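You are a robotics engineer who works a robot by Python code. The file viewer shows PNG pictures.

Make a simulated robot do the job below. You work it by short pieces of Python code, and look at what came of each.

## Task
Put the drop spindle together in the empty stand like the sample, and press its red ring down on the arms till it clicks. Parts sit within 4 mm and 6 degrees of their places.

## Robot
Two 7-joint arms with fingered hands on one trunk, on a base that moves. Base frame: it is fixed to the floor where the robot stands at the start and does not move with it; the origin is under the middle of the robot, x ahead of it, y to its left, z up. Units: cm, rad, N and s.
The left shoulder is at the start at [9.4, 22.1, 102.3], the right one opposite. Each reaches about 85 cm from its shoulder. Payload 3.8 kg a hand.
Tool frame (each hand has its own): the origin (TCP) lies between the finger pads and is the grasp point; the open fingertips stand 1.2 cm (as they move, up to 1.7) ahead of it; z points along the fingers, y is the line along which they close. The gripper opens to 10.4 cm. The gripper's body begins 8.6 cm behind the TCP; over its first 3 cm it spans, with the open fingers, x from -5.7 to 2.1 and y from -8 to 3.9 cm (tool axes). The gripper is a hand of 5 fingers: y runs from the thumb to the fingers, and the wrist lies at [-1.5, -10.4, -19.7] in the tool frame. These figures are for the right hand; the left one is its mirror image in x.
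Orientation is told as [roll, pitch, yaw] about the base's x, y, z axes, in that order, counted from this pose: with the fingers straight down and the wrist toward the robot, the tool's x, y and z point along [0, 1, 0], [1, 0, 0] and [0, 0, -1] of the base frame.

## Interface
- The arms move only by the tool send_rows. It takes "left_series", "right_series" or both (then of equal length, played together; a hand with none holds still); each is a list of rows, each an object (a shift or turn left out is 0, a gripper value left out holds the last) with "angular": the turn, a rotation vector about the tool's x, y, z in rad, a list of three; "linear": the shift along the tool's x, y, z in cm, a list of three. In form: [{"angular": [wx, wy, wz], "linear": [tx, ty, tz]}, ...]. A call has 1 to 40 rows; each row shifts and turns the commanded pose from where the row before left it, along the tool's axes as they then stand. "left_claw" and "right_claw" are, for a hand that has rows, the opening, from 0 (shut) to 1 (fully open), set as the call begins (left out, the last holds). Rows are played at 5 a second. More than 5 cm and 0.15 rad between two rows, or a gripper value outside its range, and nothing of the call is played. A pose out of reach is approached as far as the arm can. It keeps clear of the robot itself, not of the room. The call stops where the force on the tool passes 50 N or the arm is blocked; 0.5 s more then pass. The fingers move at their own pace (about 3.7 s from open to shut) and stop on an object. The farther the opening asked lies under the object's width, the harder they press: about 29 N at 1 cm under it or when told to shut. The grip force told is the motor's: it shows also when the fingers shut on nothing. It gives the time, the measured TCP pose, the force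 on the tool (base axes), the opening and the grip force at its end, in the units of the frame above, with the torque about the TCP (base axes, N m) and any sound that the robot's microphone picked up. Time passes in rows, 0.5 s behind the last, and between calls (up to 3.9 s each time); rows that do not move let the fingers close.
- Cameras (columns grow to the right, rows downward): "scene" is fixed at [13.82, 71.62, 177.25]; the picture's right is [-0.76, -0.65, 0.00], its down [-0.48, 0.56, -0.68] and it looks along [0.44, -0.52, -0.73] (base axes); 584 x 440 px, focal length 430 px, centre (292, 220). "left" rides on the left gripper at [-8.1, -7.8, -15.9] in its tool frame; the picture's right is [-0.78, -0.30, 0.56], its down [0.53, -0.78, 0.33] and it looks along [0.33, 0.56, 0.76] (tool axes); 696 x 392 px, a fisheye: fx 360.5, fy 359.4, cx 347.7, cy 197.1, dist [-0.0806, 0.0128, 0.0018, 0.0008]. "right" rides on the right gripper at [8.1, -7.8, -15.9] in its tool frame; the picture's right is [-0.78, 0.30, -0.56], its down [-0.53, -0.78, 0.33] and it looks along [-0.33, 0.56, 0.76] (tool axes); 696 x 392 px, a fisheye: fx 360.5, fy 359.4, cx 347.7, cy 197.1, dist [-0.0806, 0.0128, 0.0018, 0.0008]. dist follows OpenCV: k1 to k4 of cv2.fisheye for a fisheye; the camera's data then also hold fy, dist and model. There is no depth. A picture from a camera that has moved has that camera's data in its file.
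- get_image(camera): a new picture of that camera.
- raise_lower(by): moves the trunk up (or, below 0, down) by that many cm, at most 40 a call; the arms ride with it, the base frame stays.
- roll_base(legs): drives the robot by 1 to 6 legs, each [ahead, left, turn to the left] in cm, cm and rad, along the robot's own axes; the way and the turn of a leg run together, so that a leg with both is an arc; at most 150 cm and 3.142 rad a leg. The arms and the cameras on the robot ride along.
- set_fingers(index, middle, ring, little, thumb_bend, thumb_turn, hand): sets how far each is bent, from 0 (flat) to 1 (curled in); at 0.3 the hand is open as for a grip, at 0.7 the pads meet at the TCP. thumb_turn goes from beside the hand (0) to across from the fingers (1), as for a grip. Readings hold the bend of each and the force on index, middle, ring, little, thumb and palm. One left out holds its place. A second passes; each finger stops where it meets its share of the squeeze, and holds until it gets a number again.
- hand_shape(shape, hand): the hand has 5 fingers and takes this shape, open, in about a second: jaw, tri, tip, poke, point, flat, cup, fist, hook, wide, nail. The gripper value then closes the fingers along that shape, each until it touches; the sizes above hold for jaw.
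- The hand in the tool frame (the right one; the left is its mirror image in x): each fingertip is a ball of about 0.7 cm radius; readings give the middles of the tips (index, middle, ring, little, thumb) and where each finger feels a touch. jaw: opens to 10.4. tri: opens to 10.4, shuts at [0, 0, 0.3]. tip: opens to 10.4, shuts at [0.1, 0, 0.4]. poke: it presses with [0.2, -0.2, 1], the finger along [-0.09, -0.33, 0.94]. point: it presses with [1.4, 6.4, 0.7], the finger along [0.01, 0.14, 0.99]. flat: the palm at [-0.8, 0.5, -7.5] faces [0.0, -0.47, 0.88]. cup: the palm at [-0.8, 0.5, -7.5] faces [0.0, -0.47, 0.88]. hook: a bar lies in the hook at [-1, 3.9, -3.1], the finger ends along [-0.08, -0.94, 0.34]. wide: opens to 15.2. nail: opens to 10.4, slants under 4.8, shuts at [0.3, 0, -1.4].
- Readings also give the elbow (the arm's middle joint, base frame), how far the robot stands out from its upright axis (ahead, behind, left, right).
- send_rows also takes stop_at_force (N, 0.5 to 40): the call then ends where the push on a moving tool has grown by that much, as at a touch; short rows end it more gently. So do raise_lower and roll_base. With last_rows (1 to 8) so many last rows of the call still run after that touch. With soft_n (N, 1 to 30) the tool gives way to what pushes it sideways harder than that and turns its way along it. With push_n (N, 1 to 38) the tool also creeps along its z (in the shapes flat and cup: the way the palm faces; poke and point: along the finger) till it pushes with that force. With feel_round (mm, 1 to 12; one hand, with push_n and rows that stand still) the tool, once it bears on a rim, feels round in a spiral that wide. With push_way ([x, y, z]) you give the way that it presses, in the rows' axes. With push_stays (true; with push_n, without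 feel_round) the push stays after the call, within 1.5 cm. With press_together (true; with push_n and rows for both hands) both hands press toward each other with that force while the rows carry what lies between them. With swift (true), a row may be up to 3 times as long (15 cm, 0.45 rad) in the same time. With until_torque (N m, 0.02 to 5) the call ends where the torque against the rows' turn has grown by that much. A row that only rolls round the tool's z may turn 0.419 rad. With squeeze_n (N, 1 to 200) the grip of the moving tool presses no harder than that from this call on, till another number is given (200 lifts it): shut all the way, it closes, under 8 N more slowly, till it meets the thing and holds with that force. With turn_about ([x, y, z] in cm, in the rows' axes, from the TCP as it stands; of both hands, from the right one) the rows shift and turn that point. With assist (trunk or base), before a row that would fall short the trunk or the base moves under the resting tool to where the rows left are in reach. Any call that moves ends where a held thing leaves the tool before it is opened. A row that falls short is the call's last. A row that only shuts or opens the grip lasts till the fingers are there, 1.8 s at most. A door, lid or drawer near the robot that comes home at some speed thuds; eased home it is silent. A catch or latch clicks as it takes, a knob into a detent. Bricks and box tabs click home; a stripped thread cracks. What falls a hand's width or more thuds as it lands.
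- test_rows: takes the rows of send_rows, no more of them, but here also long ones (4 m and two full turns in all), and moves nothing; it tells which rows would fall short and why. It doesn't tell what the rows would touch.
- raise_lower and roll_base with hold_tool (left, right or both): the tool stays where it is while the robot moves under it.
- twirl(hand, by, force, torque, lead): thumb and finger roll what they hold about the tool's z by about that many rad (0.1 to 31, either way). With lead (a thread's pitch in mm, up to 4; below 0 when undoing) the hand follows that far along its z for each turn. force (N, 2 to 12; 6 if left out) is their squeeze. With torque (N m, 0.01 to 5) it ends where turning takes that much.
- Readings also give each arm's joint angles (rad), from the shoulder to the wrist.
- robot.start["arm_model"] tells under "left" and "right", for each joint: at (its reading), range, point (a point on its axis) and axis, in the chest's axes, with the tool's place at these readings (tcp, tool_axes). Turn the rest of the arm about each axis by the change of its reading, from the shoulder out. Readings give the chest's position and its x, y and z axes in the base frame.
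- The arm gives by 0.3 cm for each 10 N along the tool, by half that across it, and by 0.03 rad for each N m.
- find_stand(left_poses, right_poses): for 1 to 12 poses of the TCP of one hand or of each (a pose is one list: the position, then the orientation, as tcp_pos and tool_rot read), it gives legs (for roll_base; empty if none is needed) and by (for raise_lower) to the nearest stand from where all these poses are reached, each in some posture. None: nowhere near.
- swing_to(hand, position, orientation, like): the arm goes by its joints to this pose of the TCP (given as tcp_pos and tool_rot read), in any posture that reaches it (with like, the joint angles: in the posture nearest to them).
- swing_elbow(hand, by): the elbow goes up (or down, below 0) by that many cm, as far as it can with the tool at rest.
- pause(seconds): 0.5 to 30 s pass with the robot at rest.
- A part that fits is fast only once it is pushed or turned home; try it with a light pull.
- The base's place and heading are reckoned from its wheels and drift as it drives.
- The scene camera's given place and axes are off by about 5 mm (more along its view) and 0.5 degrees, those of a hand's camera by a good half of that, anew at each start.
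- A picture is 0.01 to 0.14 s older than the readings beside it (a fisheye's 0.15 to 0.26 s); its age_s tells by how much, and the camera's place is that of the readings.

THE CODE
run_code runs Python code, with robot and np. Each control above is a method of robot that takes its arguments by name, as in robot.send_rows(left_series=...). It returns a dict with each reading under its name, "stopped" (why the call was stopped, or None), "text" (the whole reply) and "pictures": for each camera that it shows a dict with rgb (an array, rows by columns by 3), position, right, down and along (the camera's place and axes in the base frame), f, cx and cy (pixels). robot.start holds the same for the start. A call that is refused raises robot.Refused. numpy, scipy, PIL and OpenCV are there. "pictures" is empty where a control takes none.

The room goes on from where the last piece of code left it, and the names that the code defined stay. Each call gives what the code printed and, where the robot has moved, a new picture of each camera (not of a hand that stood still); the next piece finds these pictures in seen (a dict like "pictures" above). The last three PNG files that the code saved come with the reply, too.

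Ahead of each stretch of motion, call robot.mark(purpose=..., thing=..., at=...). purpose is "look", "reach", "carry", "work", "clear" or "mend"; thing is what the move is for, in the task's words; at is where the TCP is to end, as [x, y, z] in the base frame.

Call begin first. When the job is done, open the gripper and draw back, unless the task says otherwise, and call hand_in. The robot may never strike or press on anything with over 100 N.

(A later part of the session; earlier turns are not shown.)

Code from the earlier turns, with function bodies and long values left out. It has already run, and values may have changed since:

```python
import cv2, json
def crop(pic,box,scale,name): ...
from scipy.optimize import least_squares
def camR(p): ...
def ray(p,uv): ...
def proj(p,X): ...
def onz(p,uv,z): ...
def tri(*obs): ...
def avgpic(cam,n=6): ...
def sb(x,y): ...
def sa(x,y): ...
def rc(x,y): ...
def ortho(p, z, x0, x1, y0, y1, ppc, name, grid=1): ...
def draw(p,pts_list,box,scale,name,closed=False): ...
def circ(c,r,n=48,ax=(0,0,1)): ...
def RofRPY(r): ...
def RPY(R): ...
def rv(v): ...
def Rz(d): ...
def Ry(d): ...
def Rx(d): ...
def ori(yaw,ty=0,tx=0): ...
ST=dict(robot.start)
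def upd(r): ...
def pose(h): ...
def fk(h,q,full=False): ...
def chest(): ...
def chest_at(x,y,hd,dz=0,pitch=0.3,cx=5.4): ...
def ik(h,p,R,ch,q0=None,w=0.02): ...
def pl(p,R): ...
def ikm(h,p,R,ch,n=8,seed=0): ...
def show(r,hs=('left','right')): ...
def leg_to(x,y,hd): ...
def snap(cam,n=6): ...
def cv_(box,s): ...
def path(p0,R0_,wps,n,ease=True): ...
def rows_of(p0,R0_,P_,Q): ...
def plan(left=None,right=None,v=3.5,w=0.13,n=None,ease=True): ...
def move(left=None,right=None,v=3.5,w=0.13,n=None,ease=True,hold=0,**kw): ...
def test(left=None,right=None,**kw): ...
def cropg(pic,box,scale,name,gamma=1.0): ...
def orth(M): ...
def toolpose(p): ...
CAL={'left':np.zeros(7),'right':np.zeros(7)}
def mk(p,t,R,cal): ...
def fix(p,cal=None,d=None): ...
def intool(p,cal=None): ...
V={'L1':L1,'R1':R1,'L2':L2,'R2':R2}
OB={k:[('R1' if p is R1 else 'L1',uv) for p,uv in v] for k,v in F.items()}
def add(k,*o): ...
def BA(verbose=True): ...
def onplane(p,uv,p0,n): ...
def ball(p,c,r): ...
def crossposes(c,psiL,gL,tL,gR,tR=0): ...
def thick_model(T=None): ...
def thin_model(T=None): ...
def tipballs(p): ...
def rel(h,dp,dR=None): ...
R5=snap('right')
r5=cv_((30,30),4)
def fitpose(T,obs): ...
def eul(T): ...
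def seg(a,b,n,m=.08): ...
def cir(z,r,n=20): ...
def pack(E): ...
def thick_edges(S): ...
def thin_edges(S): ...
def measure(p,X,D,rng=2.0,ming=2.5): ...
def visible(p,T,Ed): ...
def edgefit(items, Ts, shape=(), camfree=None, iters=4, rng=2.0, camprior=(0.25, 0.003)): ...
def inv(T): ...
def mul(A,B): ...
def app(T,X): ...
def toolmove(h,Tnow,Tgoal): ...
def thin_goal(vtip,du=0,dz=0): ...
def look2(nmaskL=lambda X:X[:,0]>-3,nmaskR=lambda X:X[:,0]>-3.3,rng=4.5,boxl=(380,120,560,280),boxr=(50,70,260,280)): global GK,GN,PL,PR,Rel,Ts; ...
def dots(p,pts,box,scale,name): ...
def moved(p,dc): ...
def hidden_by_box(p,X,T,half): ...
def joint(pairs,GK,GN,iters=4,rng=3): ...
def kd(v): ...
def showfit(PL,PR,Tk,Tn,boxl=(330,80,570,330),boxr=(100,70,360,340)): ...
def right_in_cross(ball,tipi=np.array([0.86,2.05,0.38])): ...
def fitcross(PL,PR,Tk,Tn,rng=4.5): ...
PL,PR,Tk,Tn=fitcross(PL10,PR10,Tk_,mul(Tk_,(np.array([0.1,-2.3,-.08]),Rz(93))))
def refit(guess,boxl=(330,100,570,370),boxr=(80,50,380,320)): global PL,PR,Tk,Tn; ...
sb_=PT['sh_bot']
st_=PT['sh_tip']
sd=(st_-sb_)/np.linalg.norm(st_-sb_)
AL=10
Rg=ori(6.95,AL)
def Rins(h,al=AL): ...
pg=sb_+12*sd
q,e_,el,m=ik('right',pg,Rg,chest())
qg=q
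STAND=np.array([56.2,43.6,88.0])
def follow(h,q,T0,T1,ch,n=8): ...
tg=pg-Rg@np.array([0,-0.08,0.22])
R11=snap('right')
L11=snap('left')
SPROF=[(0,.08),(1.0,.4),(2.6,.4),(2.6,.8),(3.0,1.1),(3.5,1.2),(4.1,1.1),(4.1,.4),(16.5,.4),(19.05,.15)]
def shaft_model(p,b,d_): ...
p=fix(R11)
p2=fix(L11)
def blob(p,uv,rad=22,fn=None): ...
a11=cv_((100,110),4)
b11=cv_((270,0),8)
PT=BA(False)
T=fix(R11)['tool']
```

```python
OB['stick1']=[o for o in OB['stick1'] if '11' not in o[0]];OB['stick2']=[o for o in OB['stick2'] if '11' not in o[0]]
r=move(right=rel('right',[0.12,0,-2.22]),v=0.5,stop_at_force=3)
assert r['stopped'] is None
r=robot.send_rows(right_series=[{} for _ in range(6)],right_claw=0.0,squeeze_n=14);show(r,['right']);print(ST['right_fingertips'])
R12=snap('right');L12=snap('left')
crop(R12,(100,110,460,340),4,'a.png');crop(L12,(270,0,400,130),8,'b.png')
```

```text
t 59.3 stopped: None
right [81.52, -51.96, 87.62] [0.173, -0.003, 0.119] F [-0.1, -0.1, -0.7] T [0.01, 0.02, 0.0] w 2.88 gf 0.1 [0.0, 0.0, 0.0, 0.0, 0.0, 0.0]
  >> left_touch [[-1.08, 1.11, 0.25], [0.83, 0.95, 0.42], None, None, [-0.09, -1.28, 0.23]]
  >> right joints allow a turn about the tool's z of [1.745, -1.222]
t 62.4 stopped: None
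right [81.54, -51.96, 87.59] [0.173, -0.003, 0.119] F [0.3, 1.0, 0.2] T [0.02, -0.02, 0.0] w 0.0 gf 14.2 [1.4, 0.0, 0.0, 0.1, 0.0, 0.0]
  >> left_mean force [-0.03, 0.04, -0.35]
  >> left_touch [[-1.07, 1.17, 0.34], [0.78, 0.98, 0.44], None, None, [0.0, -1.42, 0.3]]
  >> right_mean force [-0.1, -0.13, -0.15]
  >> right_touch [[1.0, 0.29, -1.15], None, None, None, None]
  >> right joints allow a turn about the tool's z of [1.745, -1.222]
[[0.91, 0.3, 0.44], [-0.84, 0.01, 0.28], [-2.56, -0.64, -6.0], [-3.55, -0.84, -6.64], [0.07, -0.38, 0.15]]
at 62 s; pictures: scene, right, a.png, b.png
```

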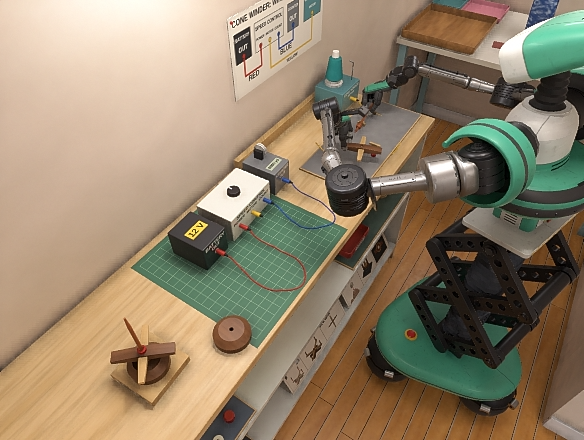

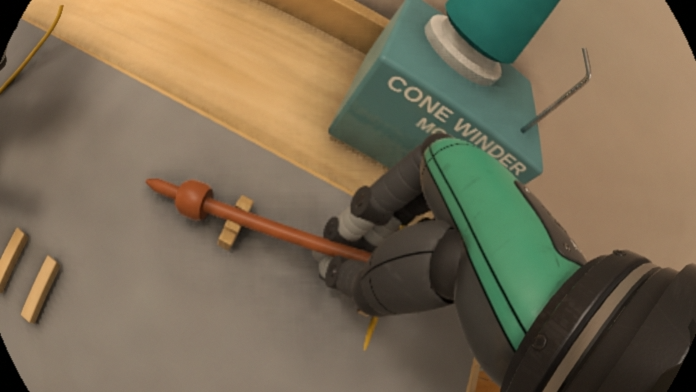

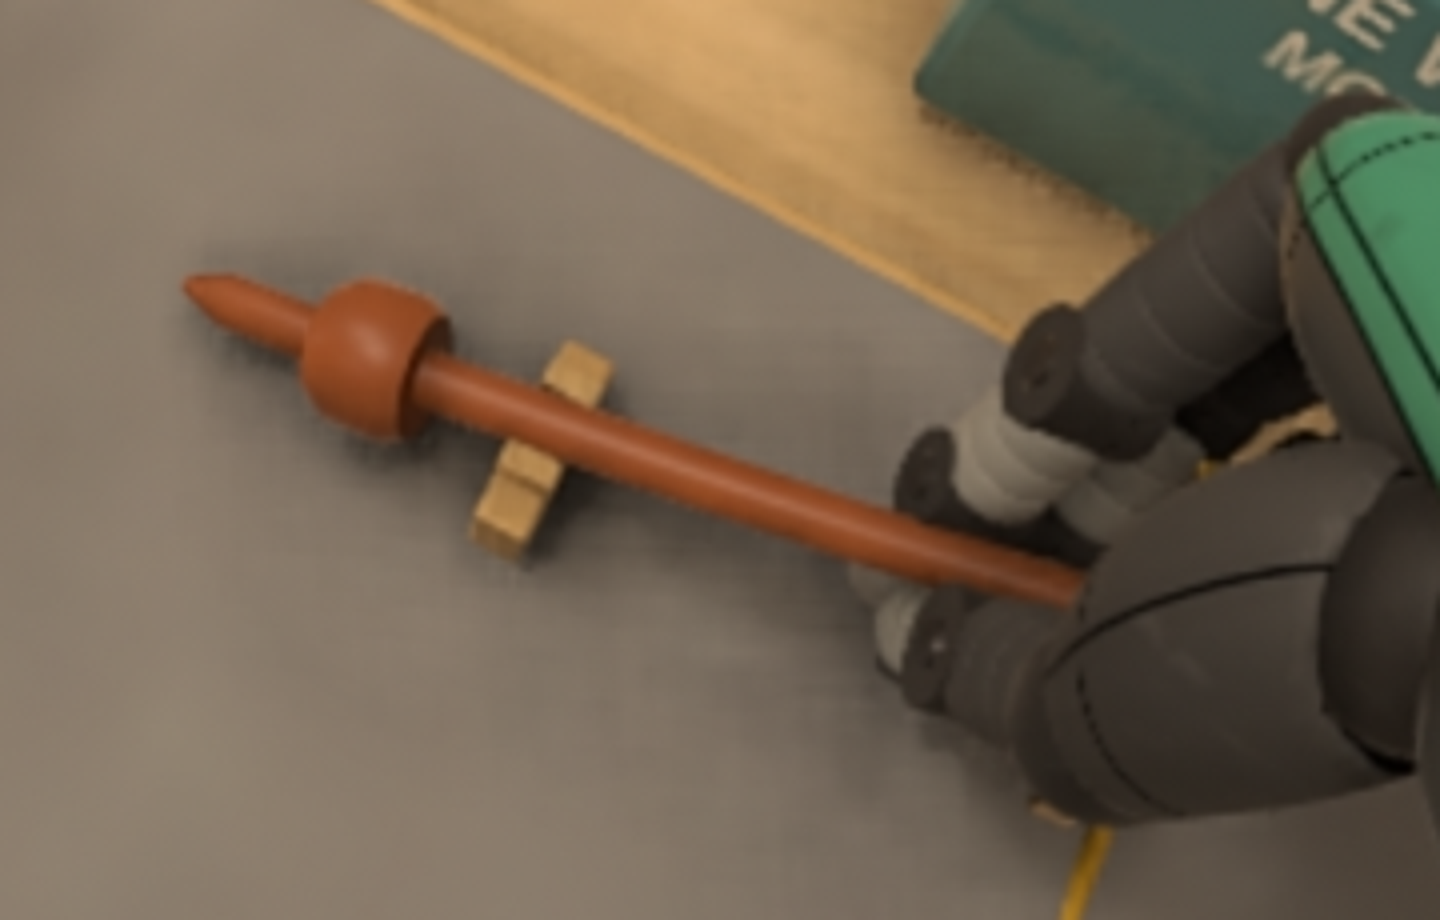

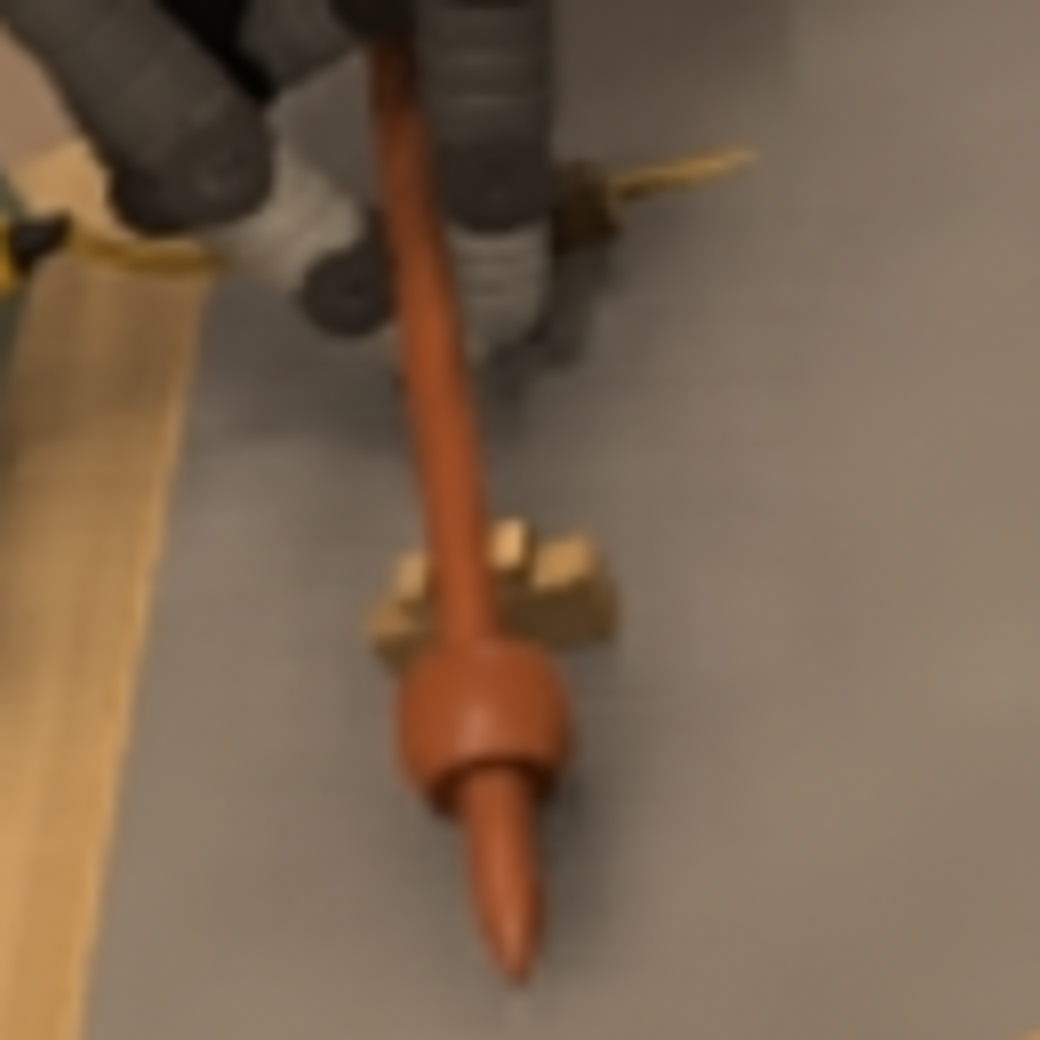

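```python
pR,pL_=fix(R12),fix(L12)
print(tri((pR,a11(182,286)),(pL_,b11(518,982))),tri((pR,a11(376,358)),(pL_,b11(484,728))))
robot.mark(purpose='mend',thing='the spindle shaft, which slid past the fingertips',at=ST['right_tcp_pos'])
r=robot.send_rows(right_series=[{} for _ in range(5)],right_claw=0.17);show(r,['right']);print(ST['right_fingertips'])
R13=snap('right');L13=snap('left')
SPROF=[(0,.08),(1.0,.385),(2.6,.385),(2.6,.65),(3.0,.93),(3.5,1.03),(4.1,.98),(4.1,.385),(16.5,.385),(19.05,.15)]
sb_=PT['sh_bot'];st_=PT['sh_tip'];sd=(st_-sb_)/np.linalg.norm(st_-sb_)
p=fix(R13);draw(p,shaft_model(p,sb_,sd)+tipballs(p),(100,110,460,340),4,'a.png')
p2=fix(L13);draw(p2,shaft_model(p2,sb_,sd)+[ball(p2,x,.7) for x in app(p['tool'],R13['tips']['right'])[[0,1,4]]],(270,0,400,130),8,'b.png');
```

```text
(array([ 79.437, -40.178,  86.048]), [array([ 0.1, -0.3]), array([ 0.2, -0. ])]) (array([ 80.032, -43.485,  86.893]), [array([-0.1,  0.3]), array([-0.2,  0. ])])
t 64.4 stopped: None
right [81.53, -51.96, 87.59] [0.173, -0.003, 0.119] F [0.2, -0.2, -1.0] T [-0.02, -0.01, 0.0] w 1.95 gf 0.2 [0.1, 0.0, 0.1, 0.1, 0.1, 0.0]
  >> left_mean force [0.01, 0.01, -0.39]
  >> left_touch [[-1.04, 1.06, 0.23], [0.83, 1.0, 0.42], None, None, [-0.1, -1.28, 0.21]]
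  >> right_mean force [0.0, 0.01, 0.15]
  >> right joints allow a turn about the tool's z of [1.745, -1.222]
[[0.86, 1.53, 0.42], [-0.87, 1.53, 0.33], [-2.47, -0.68, -5.45], [-3.55, -0.81, -6.25], [0.02, -1.62, 0.33]]
at 64 s; pictures: scene, right, a.png, b.png
```

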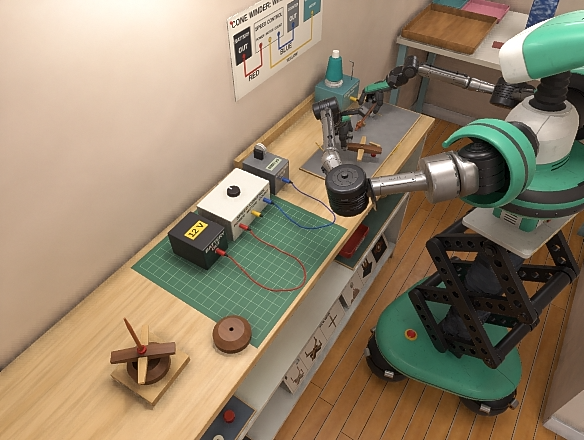

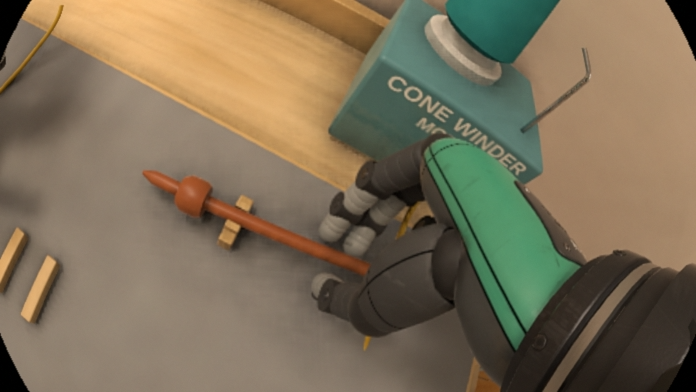

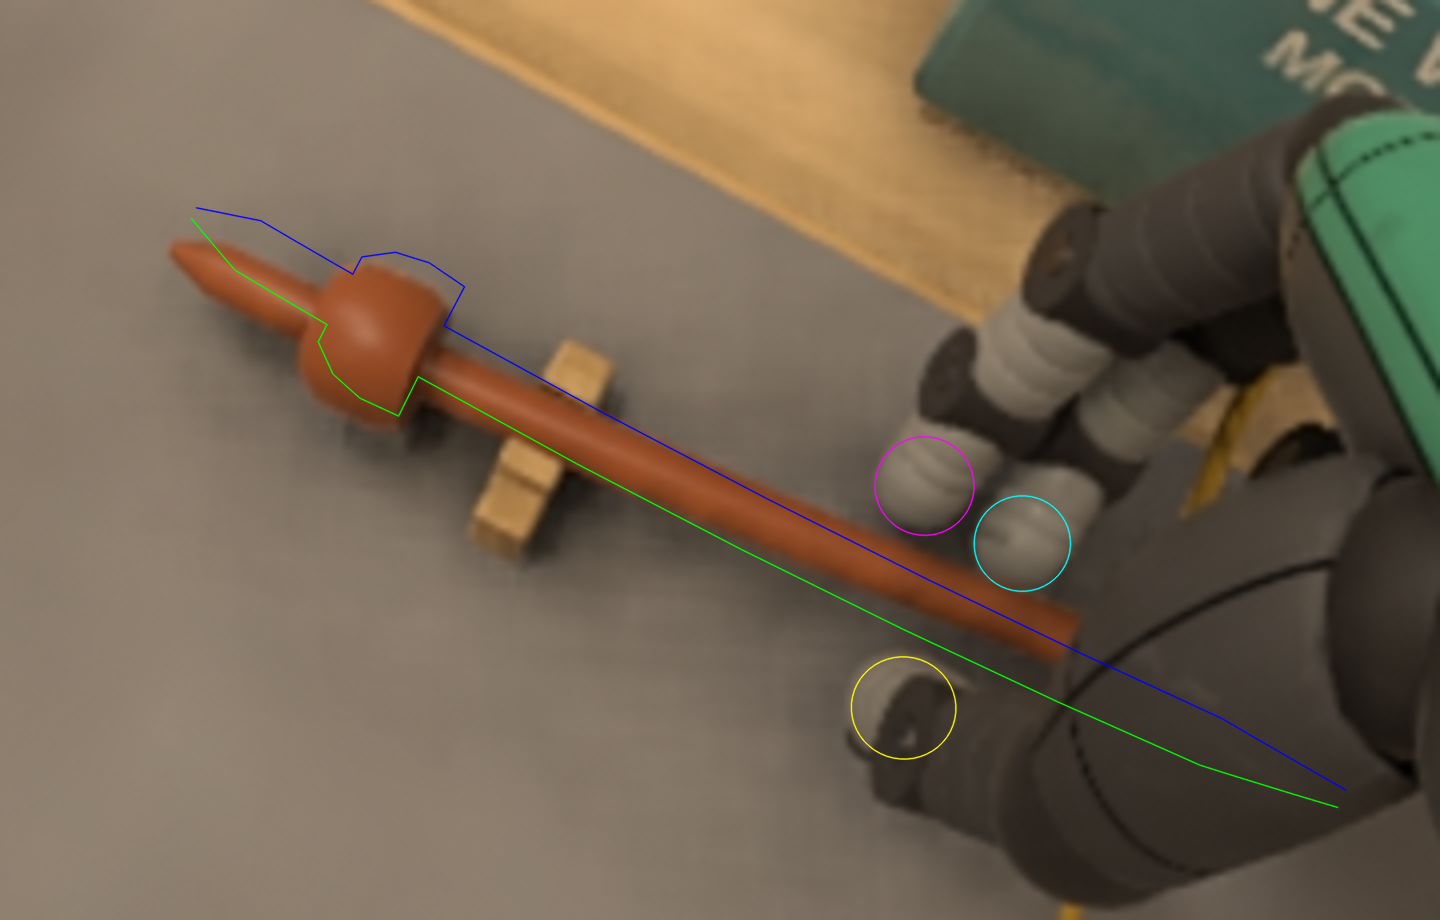

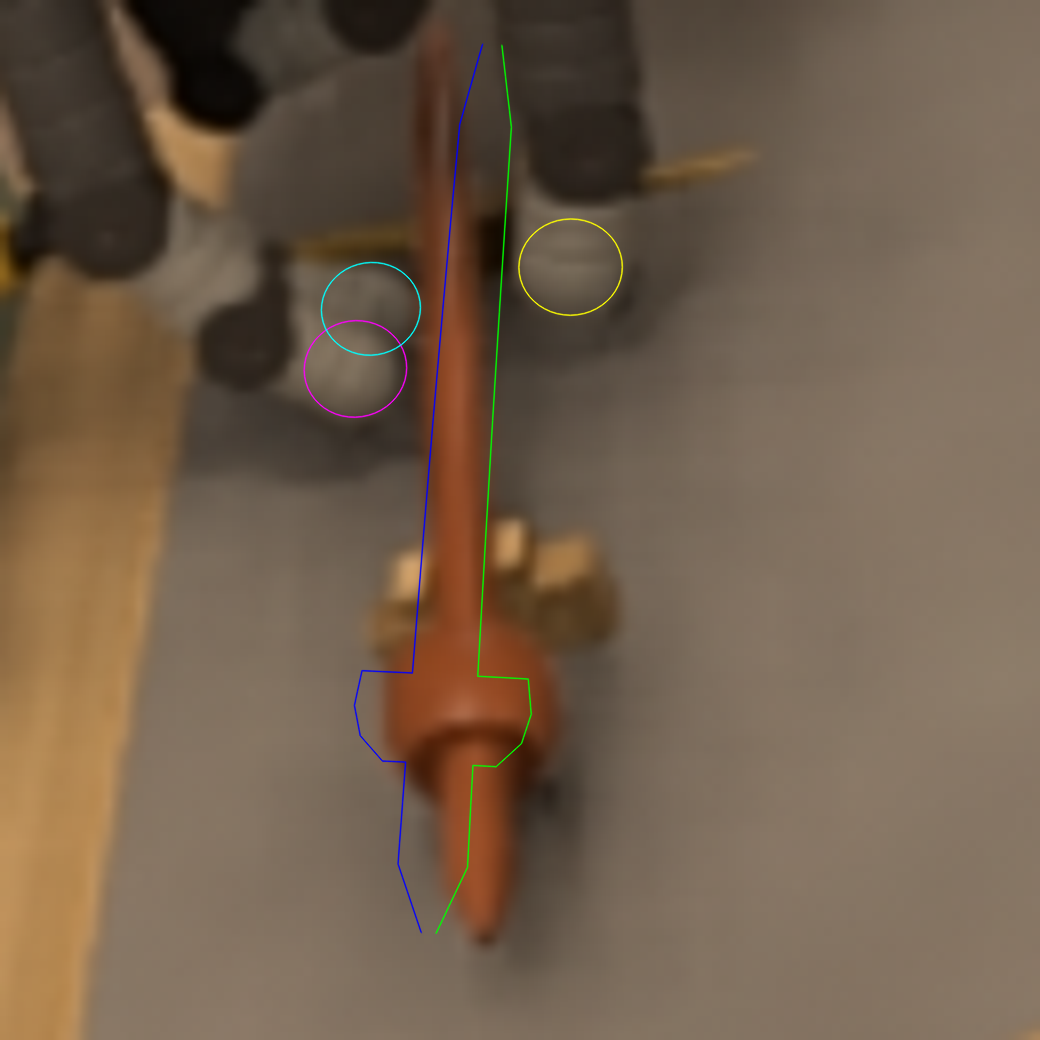

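```python
def shaft_r(s): return np.interp(s,[0,1.0,16.5,19.05],[.08,SR[0],SR[0],.15])
SR=[0.385]
def shaftfit(views,b,d_,pts=(),iters=4,rng=3,fit_r=False):
    # views: (pic, s values); pts: (pic, s, uv)
    b=np.array(b,float);d_=np.array(d_,float)/np.linalg.norm(d_);dr=0
    def sil(p,ss,b,d_,dr):
        c_=b+ss[:,None]*d_; n_=np.cross(d_,c_-p['position']);n_/=np.linalg.norm(n_,axis=1)[:,None]; r_=(shaft_r(ss)+dr)[:,None]
        return np.vstack([c_+r_*n_,c_-r_*n_])
    for it in range(iters):
        M=[measure(p,sil(p,ss,b,d_,dr),np.tile(d_,(2*len(ss),1)),rng if it<2 else 1.5) for p,ss in views]
        e1=np.cross(d_,[.3,.5,.8]);e1/=np.linalg.norm(e1);e2=np.cross(d_,e1)
        def un(x):
            d2=d_+x[3]*e1+x[4]*e2; return b+x[:3],d2/np.linalg.norm(d2),dr+x[5]
        def res(x):
            b2,d2,r2=un(x)
            o=[np.sum((proj(p,sil(p,ss,b2,d2,r2))-m)*nv,1)[g_]/.3 for (p,ss),(m,nv,g_) in zip(views,M)]
            o+=[(proj(p,b2+s_*d2)-uv)/.4 for p,s_,uv in pts]; o.append([r2/(.1 if fit_r else .002)]);o.append(x[:3]/3); return np.concatenate(o)
        s=least_squares(res,np.zeros(6),loss='soft_l1',x_scale='jac'); b,d_,dr=un(s.x)
    print('n',len(s.fun),'med',np.median(np.abs(s.fun))*.3,'dr',dr,'b',b,'d',d_); return b,d_
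b0_=tri((p,a11(171,248)),(p2,b11(486,937)))[0]; c0_=tri((p,a11(372,345)),(p2,b11(470,714)))[0];print(b0_,c0_)
bb,dd=shaftfit([(p,np.r_[np.arange(1.1,2.3,.25),np.arange(6.8,11,.25)]),(p2,np.r_[np.arange(1.0,1.6,.2),np.arange(7,11,.3)])],b0_,[0.24,-1,0.055],pts=[(p,0,a11(171,248)),(p2,0,b11(486,937))],fit_r=True,rng=4)
Ti=inv(p['tool']);print([app(Ti,bb+s_*dd) for s_ in (11,12,13)],[app(Ti,sb_+s_*sd) for s_ in (11,12,13)],p['tool'][0])
draw(p,shaft_model(p,bb,dd),(100,110,460,340),4,'a.png');draw(p2,shaft_model(p2,bb,dd),(270,0,400,130),8,'b.png');
```

```text
[ 79.393 -40.067  87.028] [ 80.019 -43.41   87.234]
n 56 med 0.28603054329514266 dr -0.04624665469177525 b [ 79.384 -40.069  87.033] d [ 0.055 -0.922  0.382]
[array([ 2.486, -1.337, -3.258]), array([ 1.644, -1.391, -3.794]), array([ 0.801, -1.445, -4.33 ])] [array([ 0.917, -0.18 ,  0.438]), array([-0.067, -0.18 ,  0.261]), array([-1.051, -0.18 ,  0.083])] [ 81.548 -51.928  87.602]
at 64 s; pictures: a.png, b.png
```

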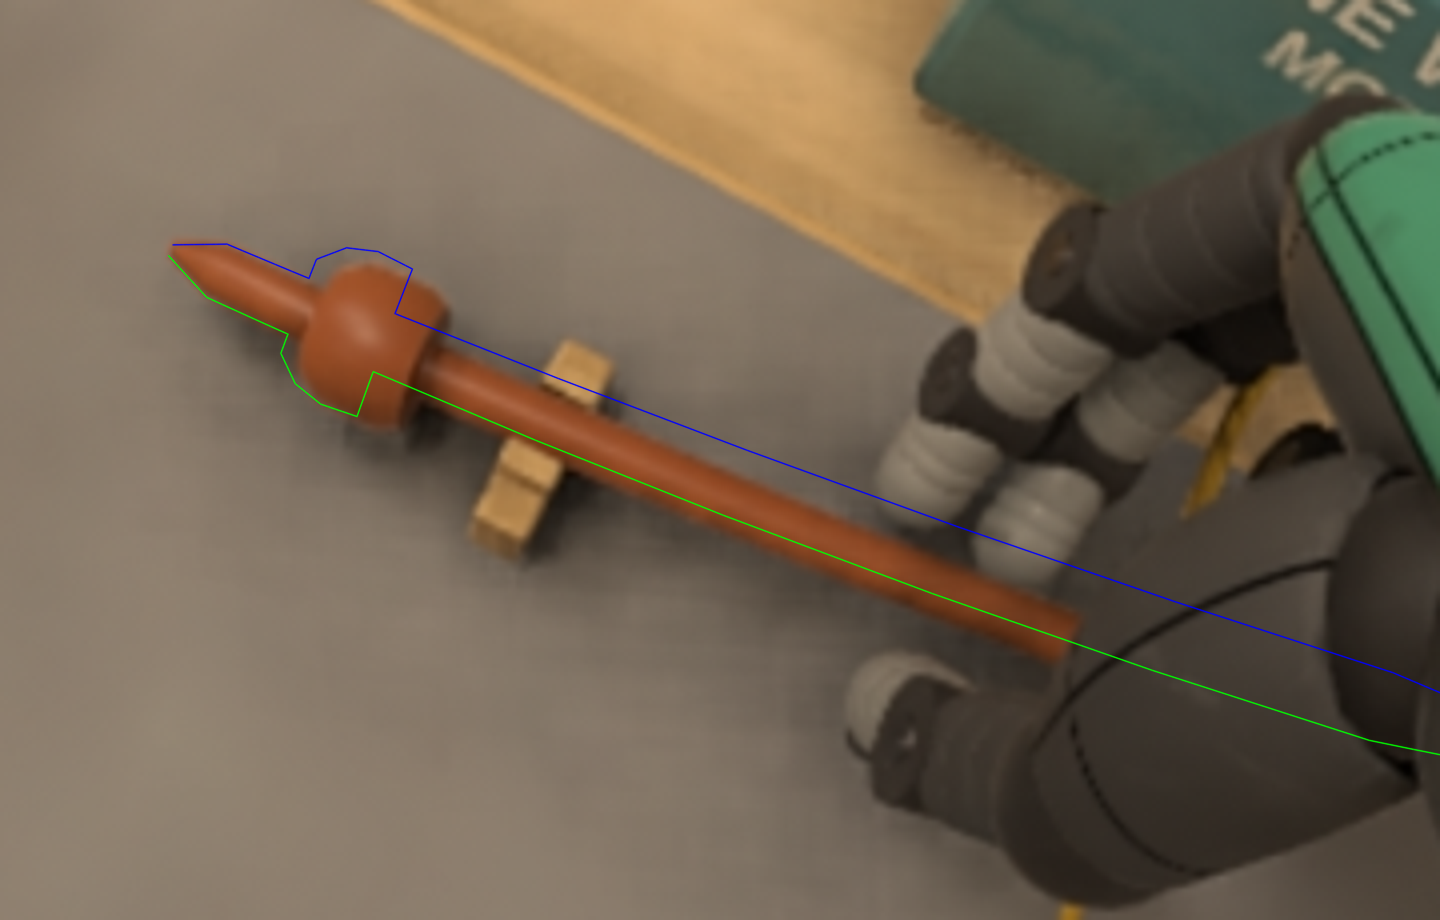

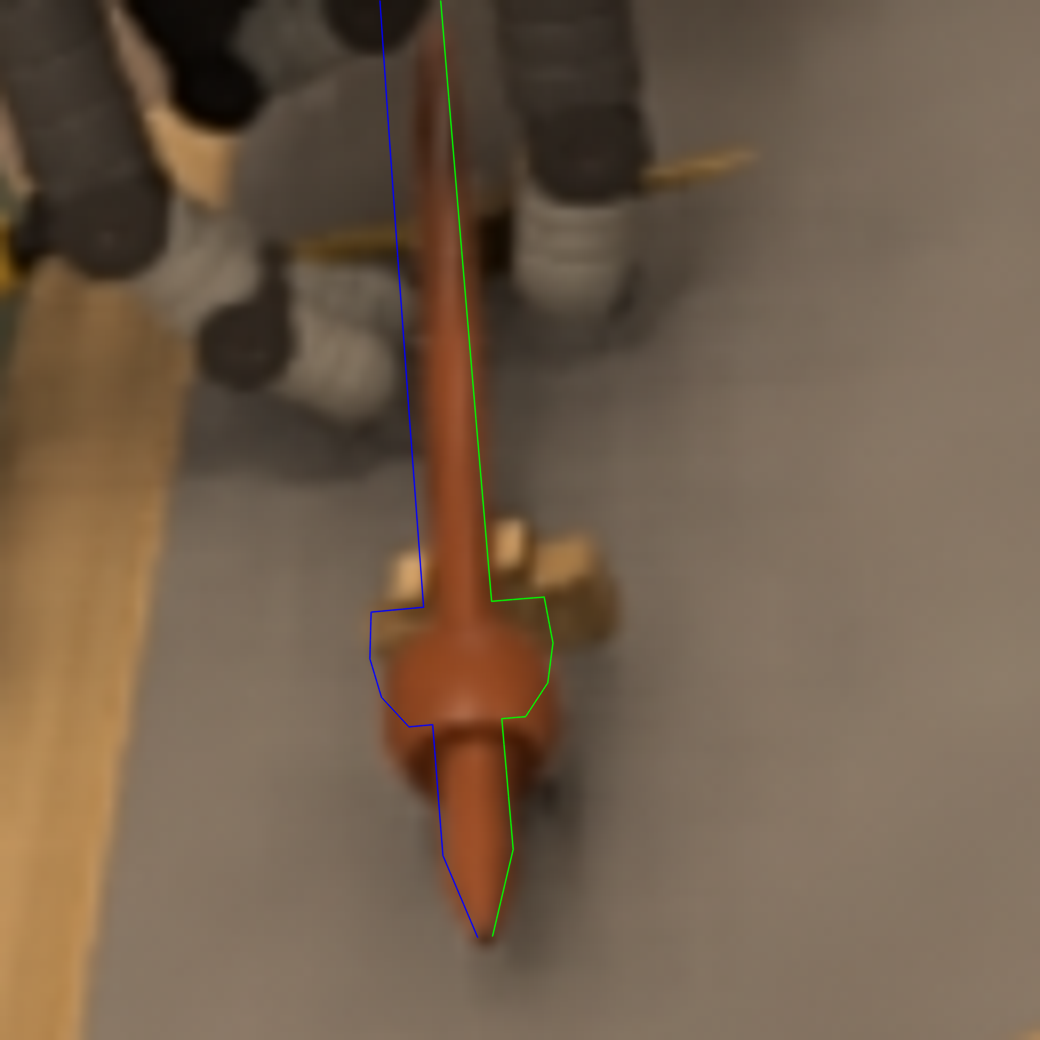

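```python
AL=3; Rg=ori(6.85,AL); pg=sb_+12*sd
Tg=(pg-Rg@np.array([0,-0.1,0.39]),Rg)
goal=toolmove('right',p['tool'],(Tg[0]-0.38*Rg[:,1],Rg))
r=move(right=goal,v=0.15,w=0.035)
R14=snap('right');L14=snap('left')
p=fix(R14);draw(p,shaft_model(p,sb_,sd)+tipballs(p),(100,110,460,340),4,'a.png')
p2=fix(L14);draw(p2,shaft_model(p2,sb_,sd)+[ball(p2,x,.7) for x in app(p['tool'],R14['tips']['right'])[[0,1,4]]],(270,0,400,130),8,'b.png');
Ti=inv(p['tool']);print([app(Ti,sb_+s_*sd) for s_ in (11,12,13)],p['tool'][0])
```

```text
t 65.5 stopped: None
right [81.09, -52.01, 87.67] [0.054, -0.001, 0.12] F [0.1, 0.0, 0.1] T [-0.03, 0.0, -0.03] w 1.95 gf 0.0 [0.0, 0.0, 0.0, 0.1, 0.0, 0.1]
  >> left_touch [[-0.97, 1.12, 0.27], [0.78, 1.03, 0.39], None, None, [-0.11, -1.28, 0.27]]
  >> right joints allow a turn about the tool's z of [1.745, -1.222]
[array([1.019, 0.276, 0.424]), array([0.02 , 0.275, 0.366]), array([-0.978,  0.274,  0.308])] [ 81.104 -52.043  87.698]
at 66 s; pictures: scene, right, a.png, b.png
```

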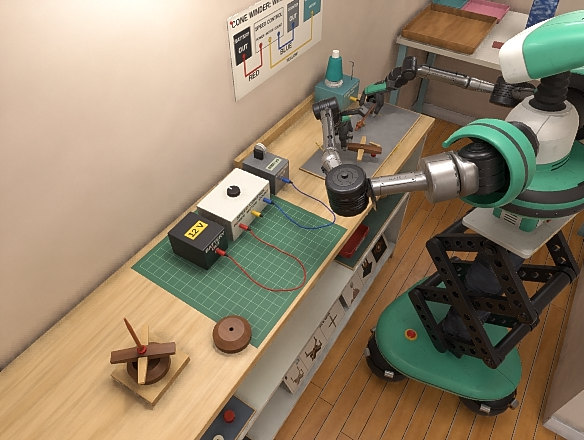

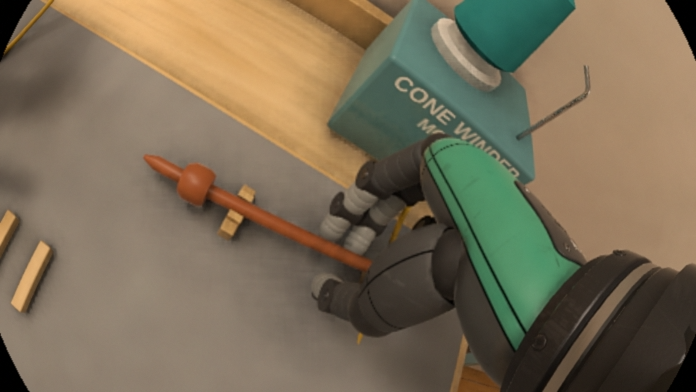

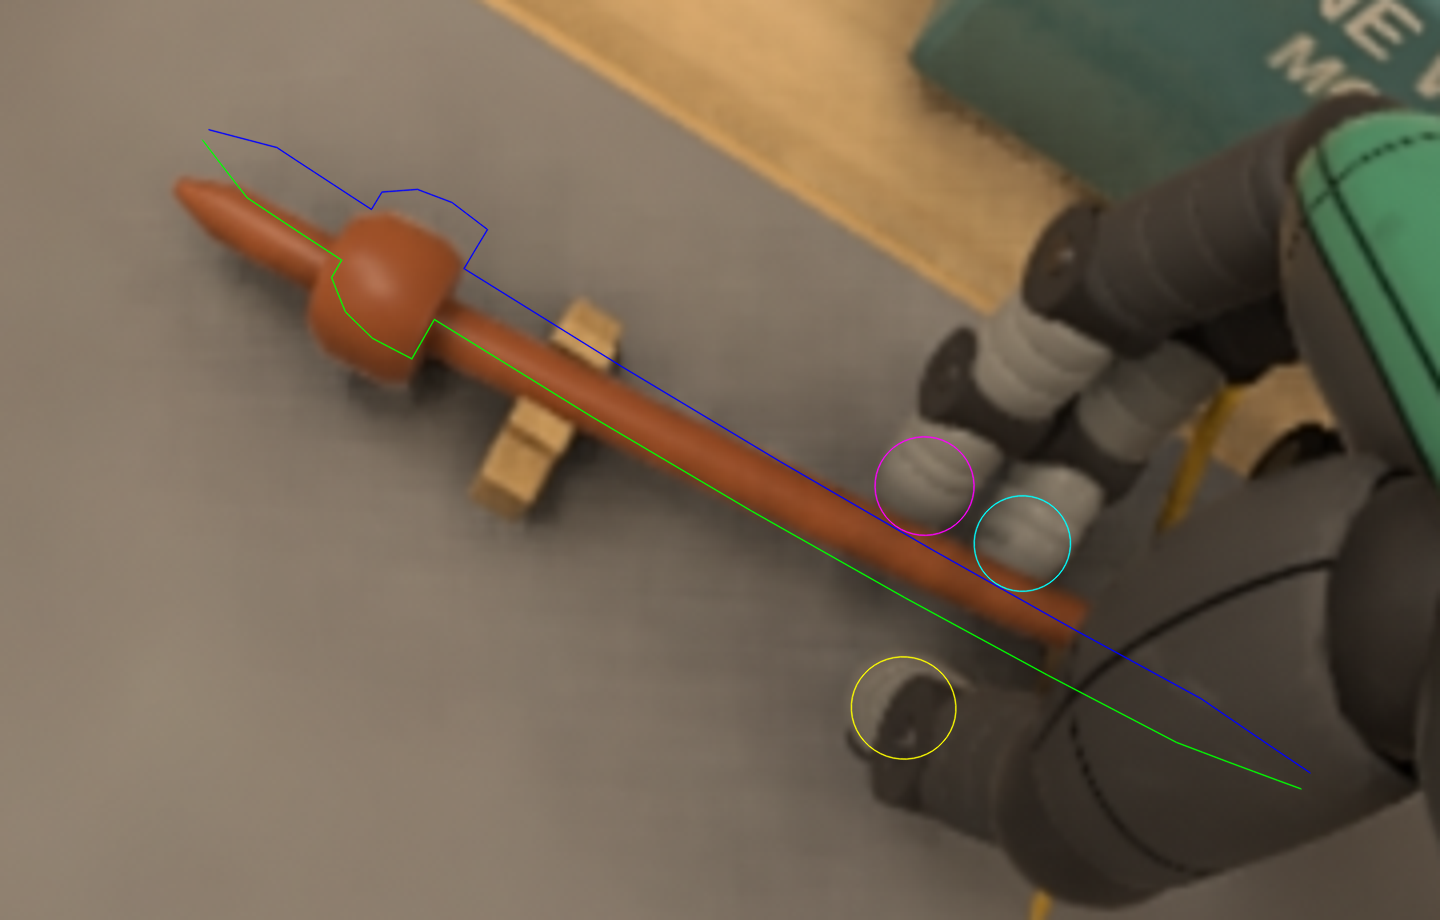

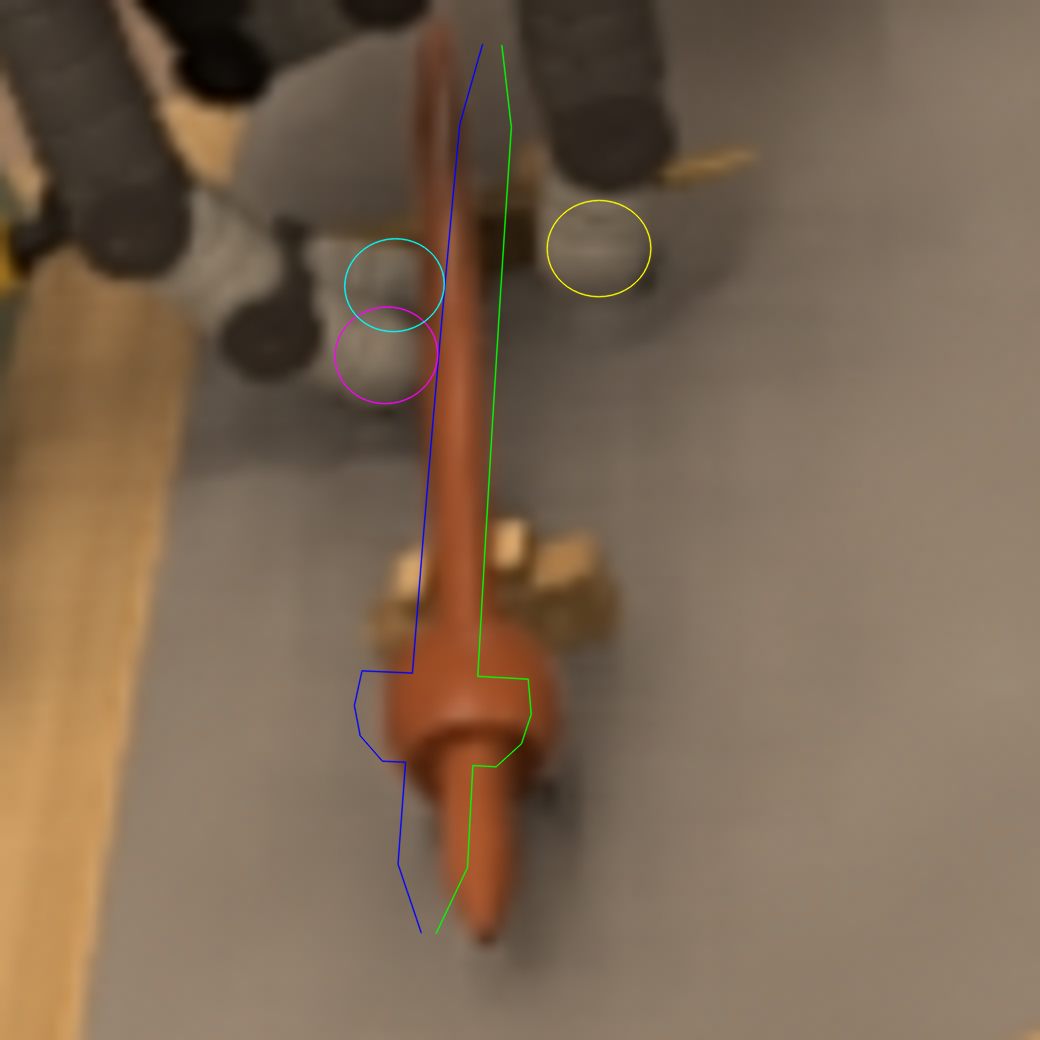

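```python
for uv,z in (((720,458),87.48),((960,567),87.63),((1060,615),87.69)):
    X=onz(p,a11(*uv),z); s_=(X-sb_)@sd; print(s_,(X-sb_)@Rg[:,1],app(inv(p['tool']),X))
r=move(right=rel('right',-0.15*Rg[:,1]),n=3,right_claw=0.122);print(ST['right_fingertips'])
R14=snap('right');L14=snap('left')
p=fix(R14);draw(p,shaft_model(p,sb_,sd)+tipballs(p),(100,110,460,340),4,'a.png')
p2=fix(L14);draw(p2,shaft_model(p2,sb_,sd)+[ball(p2,x,.7) for x in app(p['tool'],R14['tips']['right'])[[0,1,4]]],(270,0,400,130),8,'b.png');
Ti=inv(p['tool']);print([app(Ti,sb_+s_*sd) for s_ in (11,12,13)],p['tool'][0])
```

```text
8.306467029982647 -0.06907967519507614 [3.717 0.216 0.418]
11.973222961749487 0.25034058041567325 [0.064 0.534 0.072]
13.65508142399226 0.33541885388778336 [-1.612  0.619 -0.079]
t 67.1 stopped: None
right [80.94, -52.12, 87.75] [0.056, 0.002, 0.119] F [-0.3, 0.8, 0.0] T [-0.01, 0.01, 0.0] w 1.23 gf 0.1 [0.1, 0.0, 0.1, 0.1, 0.1, 0.0]
  >> left_touch [[-0.95, 1.06, 0.36], [0.8, 1.04, 0.46], None, None, [-0.15, -1.24, 0.3]]
  >> right joints allow a turn about the tool's z of [1.745, -1.222]
[[0.77, 1.3, 0.36], [-0.95, 1.27, 0.42], [-2.47, -0.68, -5.45], [-3.71, -0.88, -6.13], [0.05, -1.47, 0.31]]
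[array([1.027, 0.479, 0.446]), array([0.029, 0.48 , 0.387]), array([-0.969,  0.48 ,  0.328])] [ 80.903 -52.077  87.719]
at 67 s; pictures: scene, right, a.png, b.png
```

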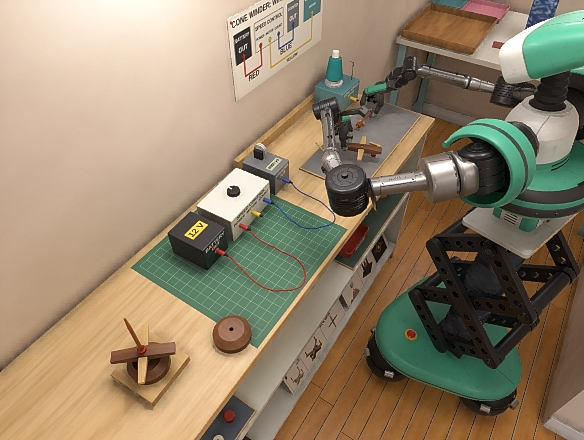

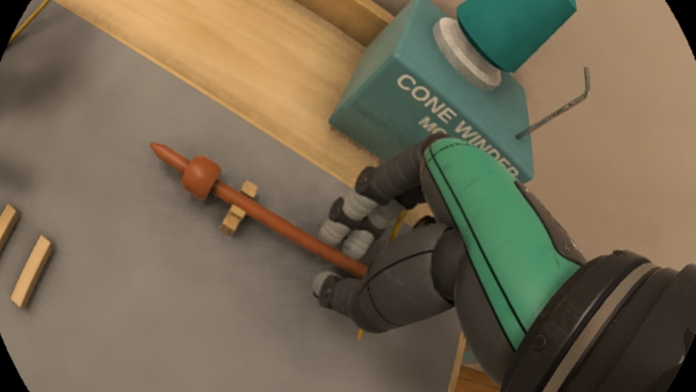

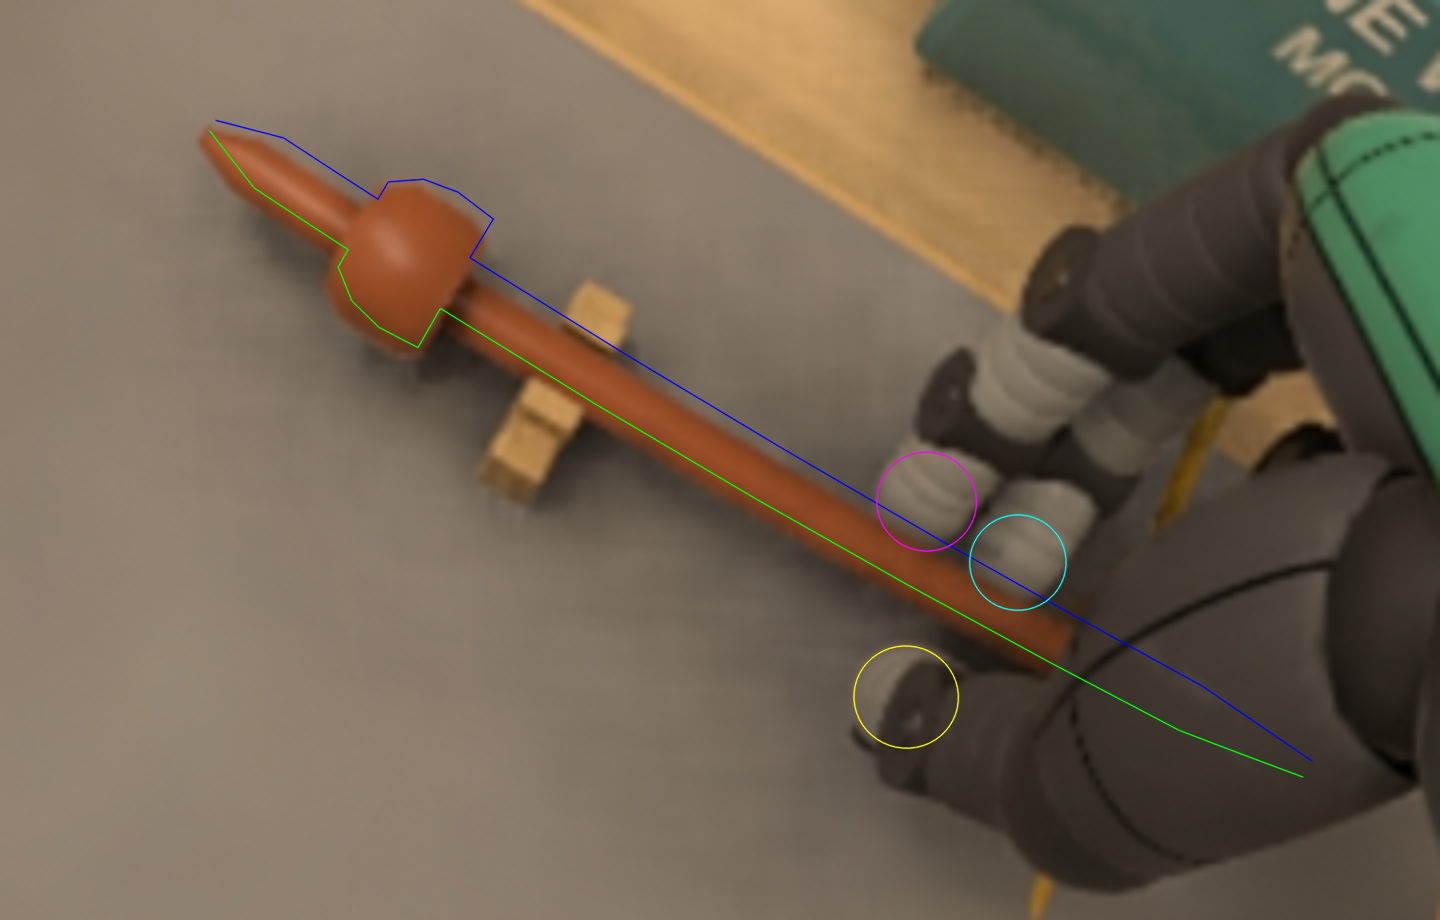

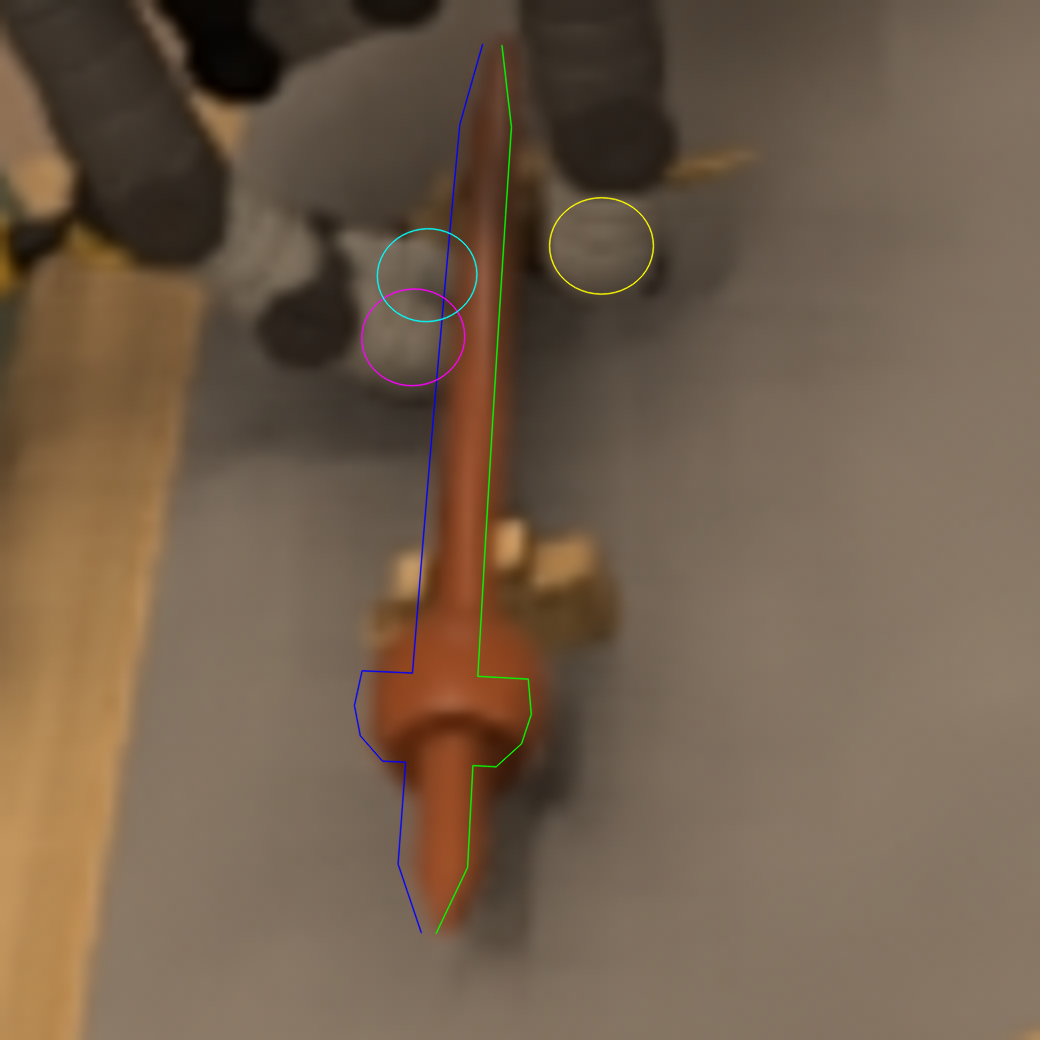

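```python
robot.mark(purpose='reach',thing='the spindle shaft',at=(pose('right')[0]+0.5*Rg[:,1]).tolist())
r=move(right=rel('right',0.5*Rg[:,1]),n=2)
r=robot.send_rows(right_series=[{} for _ in range(5)],right_claw=0.0,squeeze_n=4);show(r,['right']);print(ST['right_fingertips'])
def look_shaft():
    global p,p2,R15,L15
    R15=snap('right');L15=snap('left')
    p=fix(R15);draw(p,shaft_model(p,sb_,sd)+tipballs(p),(100,110,460,340),4,'a.png')
    p2=fix(L15);draw(p2,shaft_model(p2,sb_,sd),(270,0,400,130),8,'b.png');
look_shaft()
```

```text
t 68.6 stopped: None
right [81.41, -52.07, 87.83] [0.056, 0.002, 0.119] F [0.5, 0.9, 0.8] T [0.01, -0.02, 0.02] w 1.19 gf 0.1 [0.0, 0.0, 0.0, 0.1, 0.0, 0.0]
  >> left_touch [[-0.78, 1.09, 0.34], [0.93, 1.01, 0.42], None, None, [-0.09, -1.3, 0.33]]
  >> right joints allow a turn about the tool's z of [1.745, -1.222]
t 70.3 stopped: None
right [81.41, -52.07, 87.83] [0.054, -0.002, 0.118] F [-0.5, -0.7, 1.1] T [-0.02, 0.0, 0.0] w 0.06 gf 3.9 [2.8, 2.2, 0.1, 0.1, 5.3, 0.0]
  >> left_mean force [-0.08, -0.04, -0.38]
  >> left_touch [[-0.82, 1.11, 0.42], [0.9, 0.92, 0.41], None, None, [0.01, -1.23, 0.25]]
  >> right_mean force [-0.12, -0.15, 0.28]
  >> right_touch [[0.94, 0.33, 0.38], [-0.79, 0.28, 0.43], None, None, [-0.01, -0.48, 0.39]]
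  >> right joints allow a turn about the tool's z of [1.745, -1.222]
[[0.85, 0.87, 0.44], [-0.82, 0.85, 0.39], [-2.55, -0.64, -6.26], [-3.52, -0.78, -6.69], [0.09, -1.06, 0.44]]
at 70 s; pictures: scene, right, a.png, b.png
```

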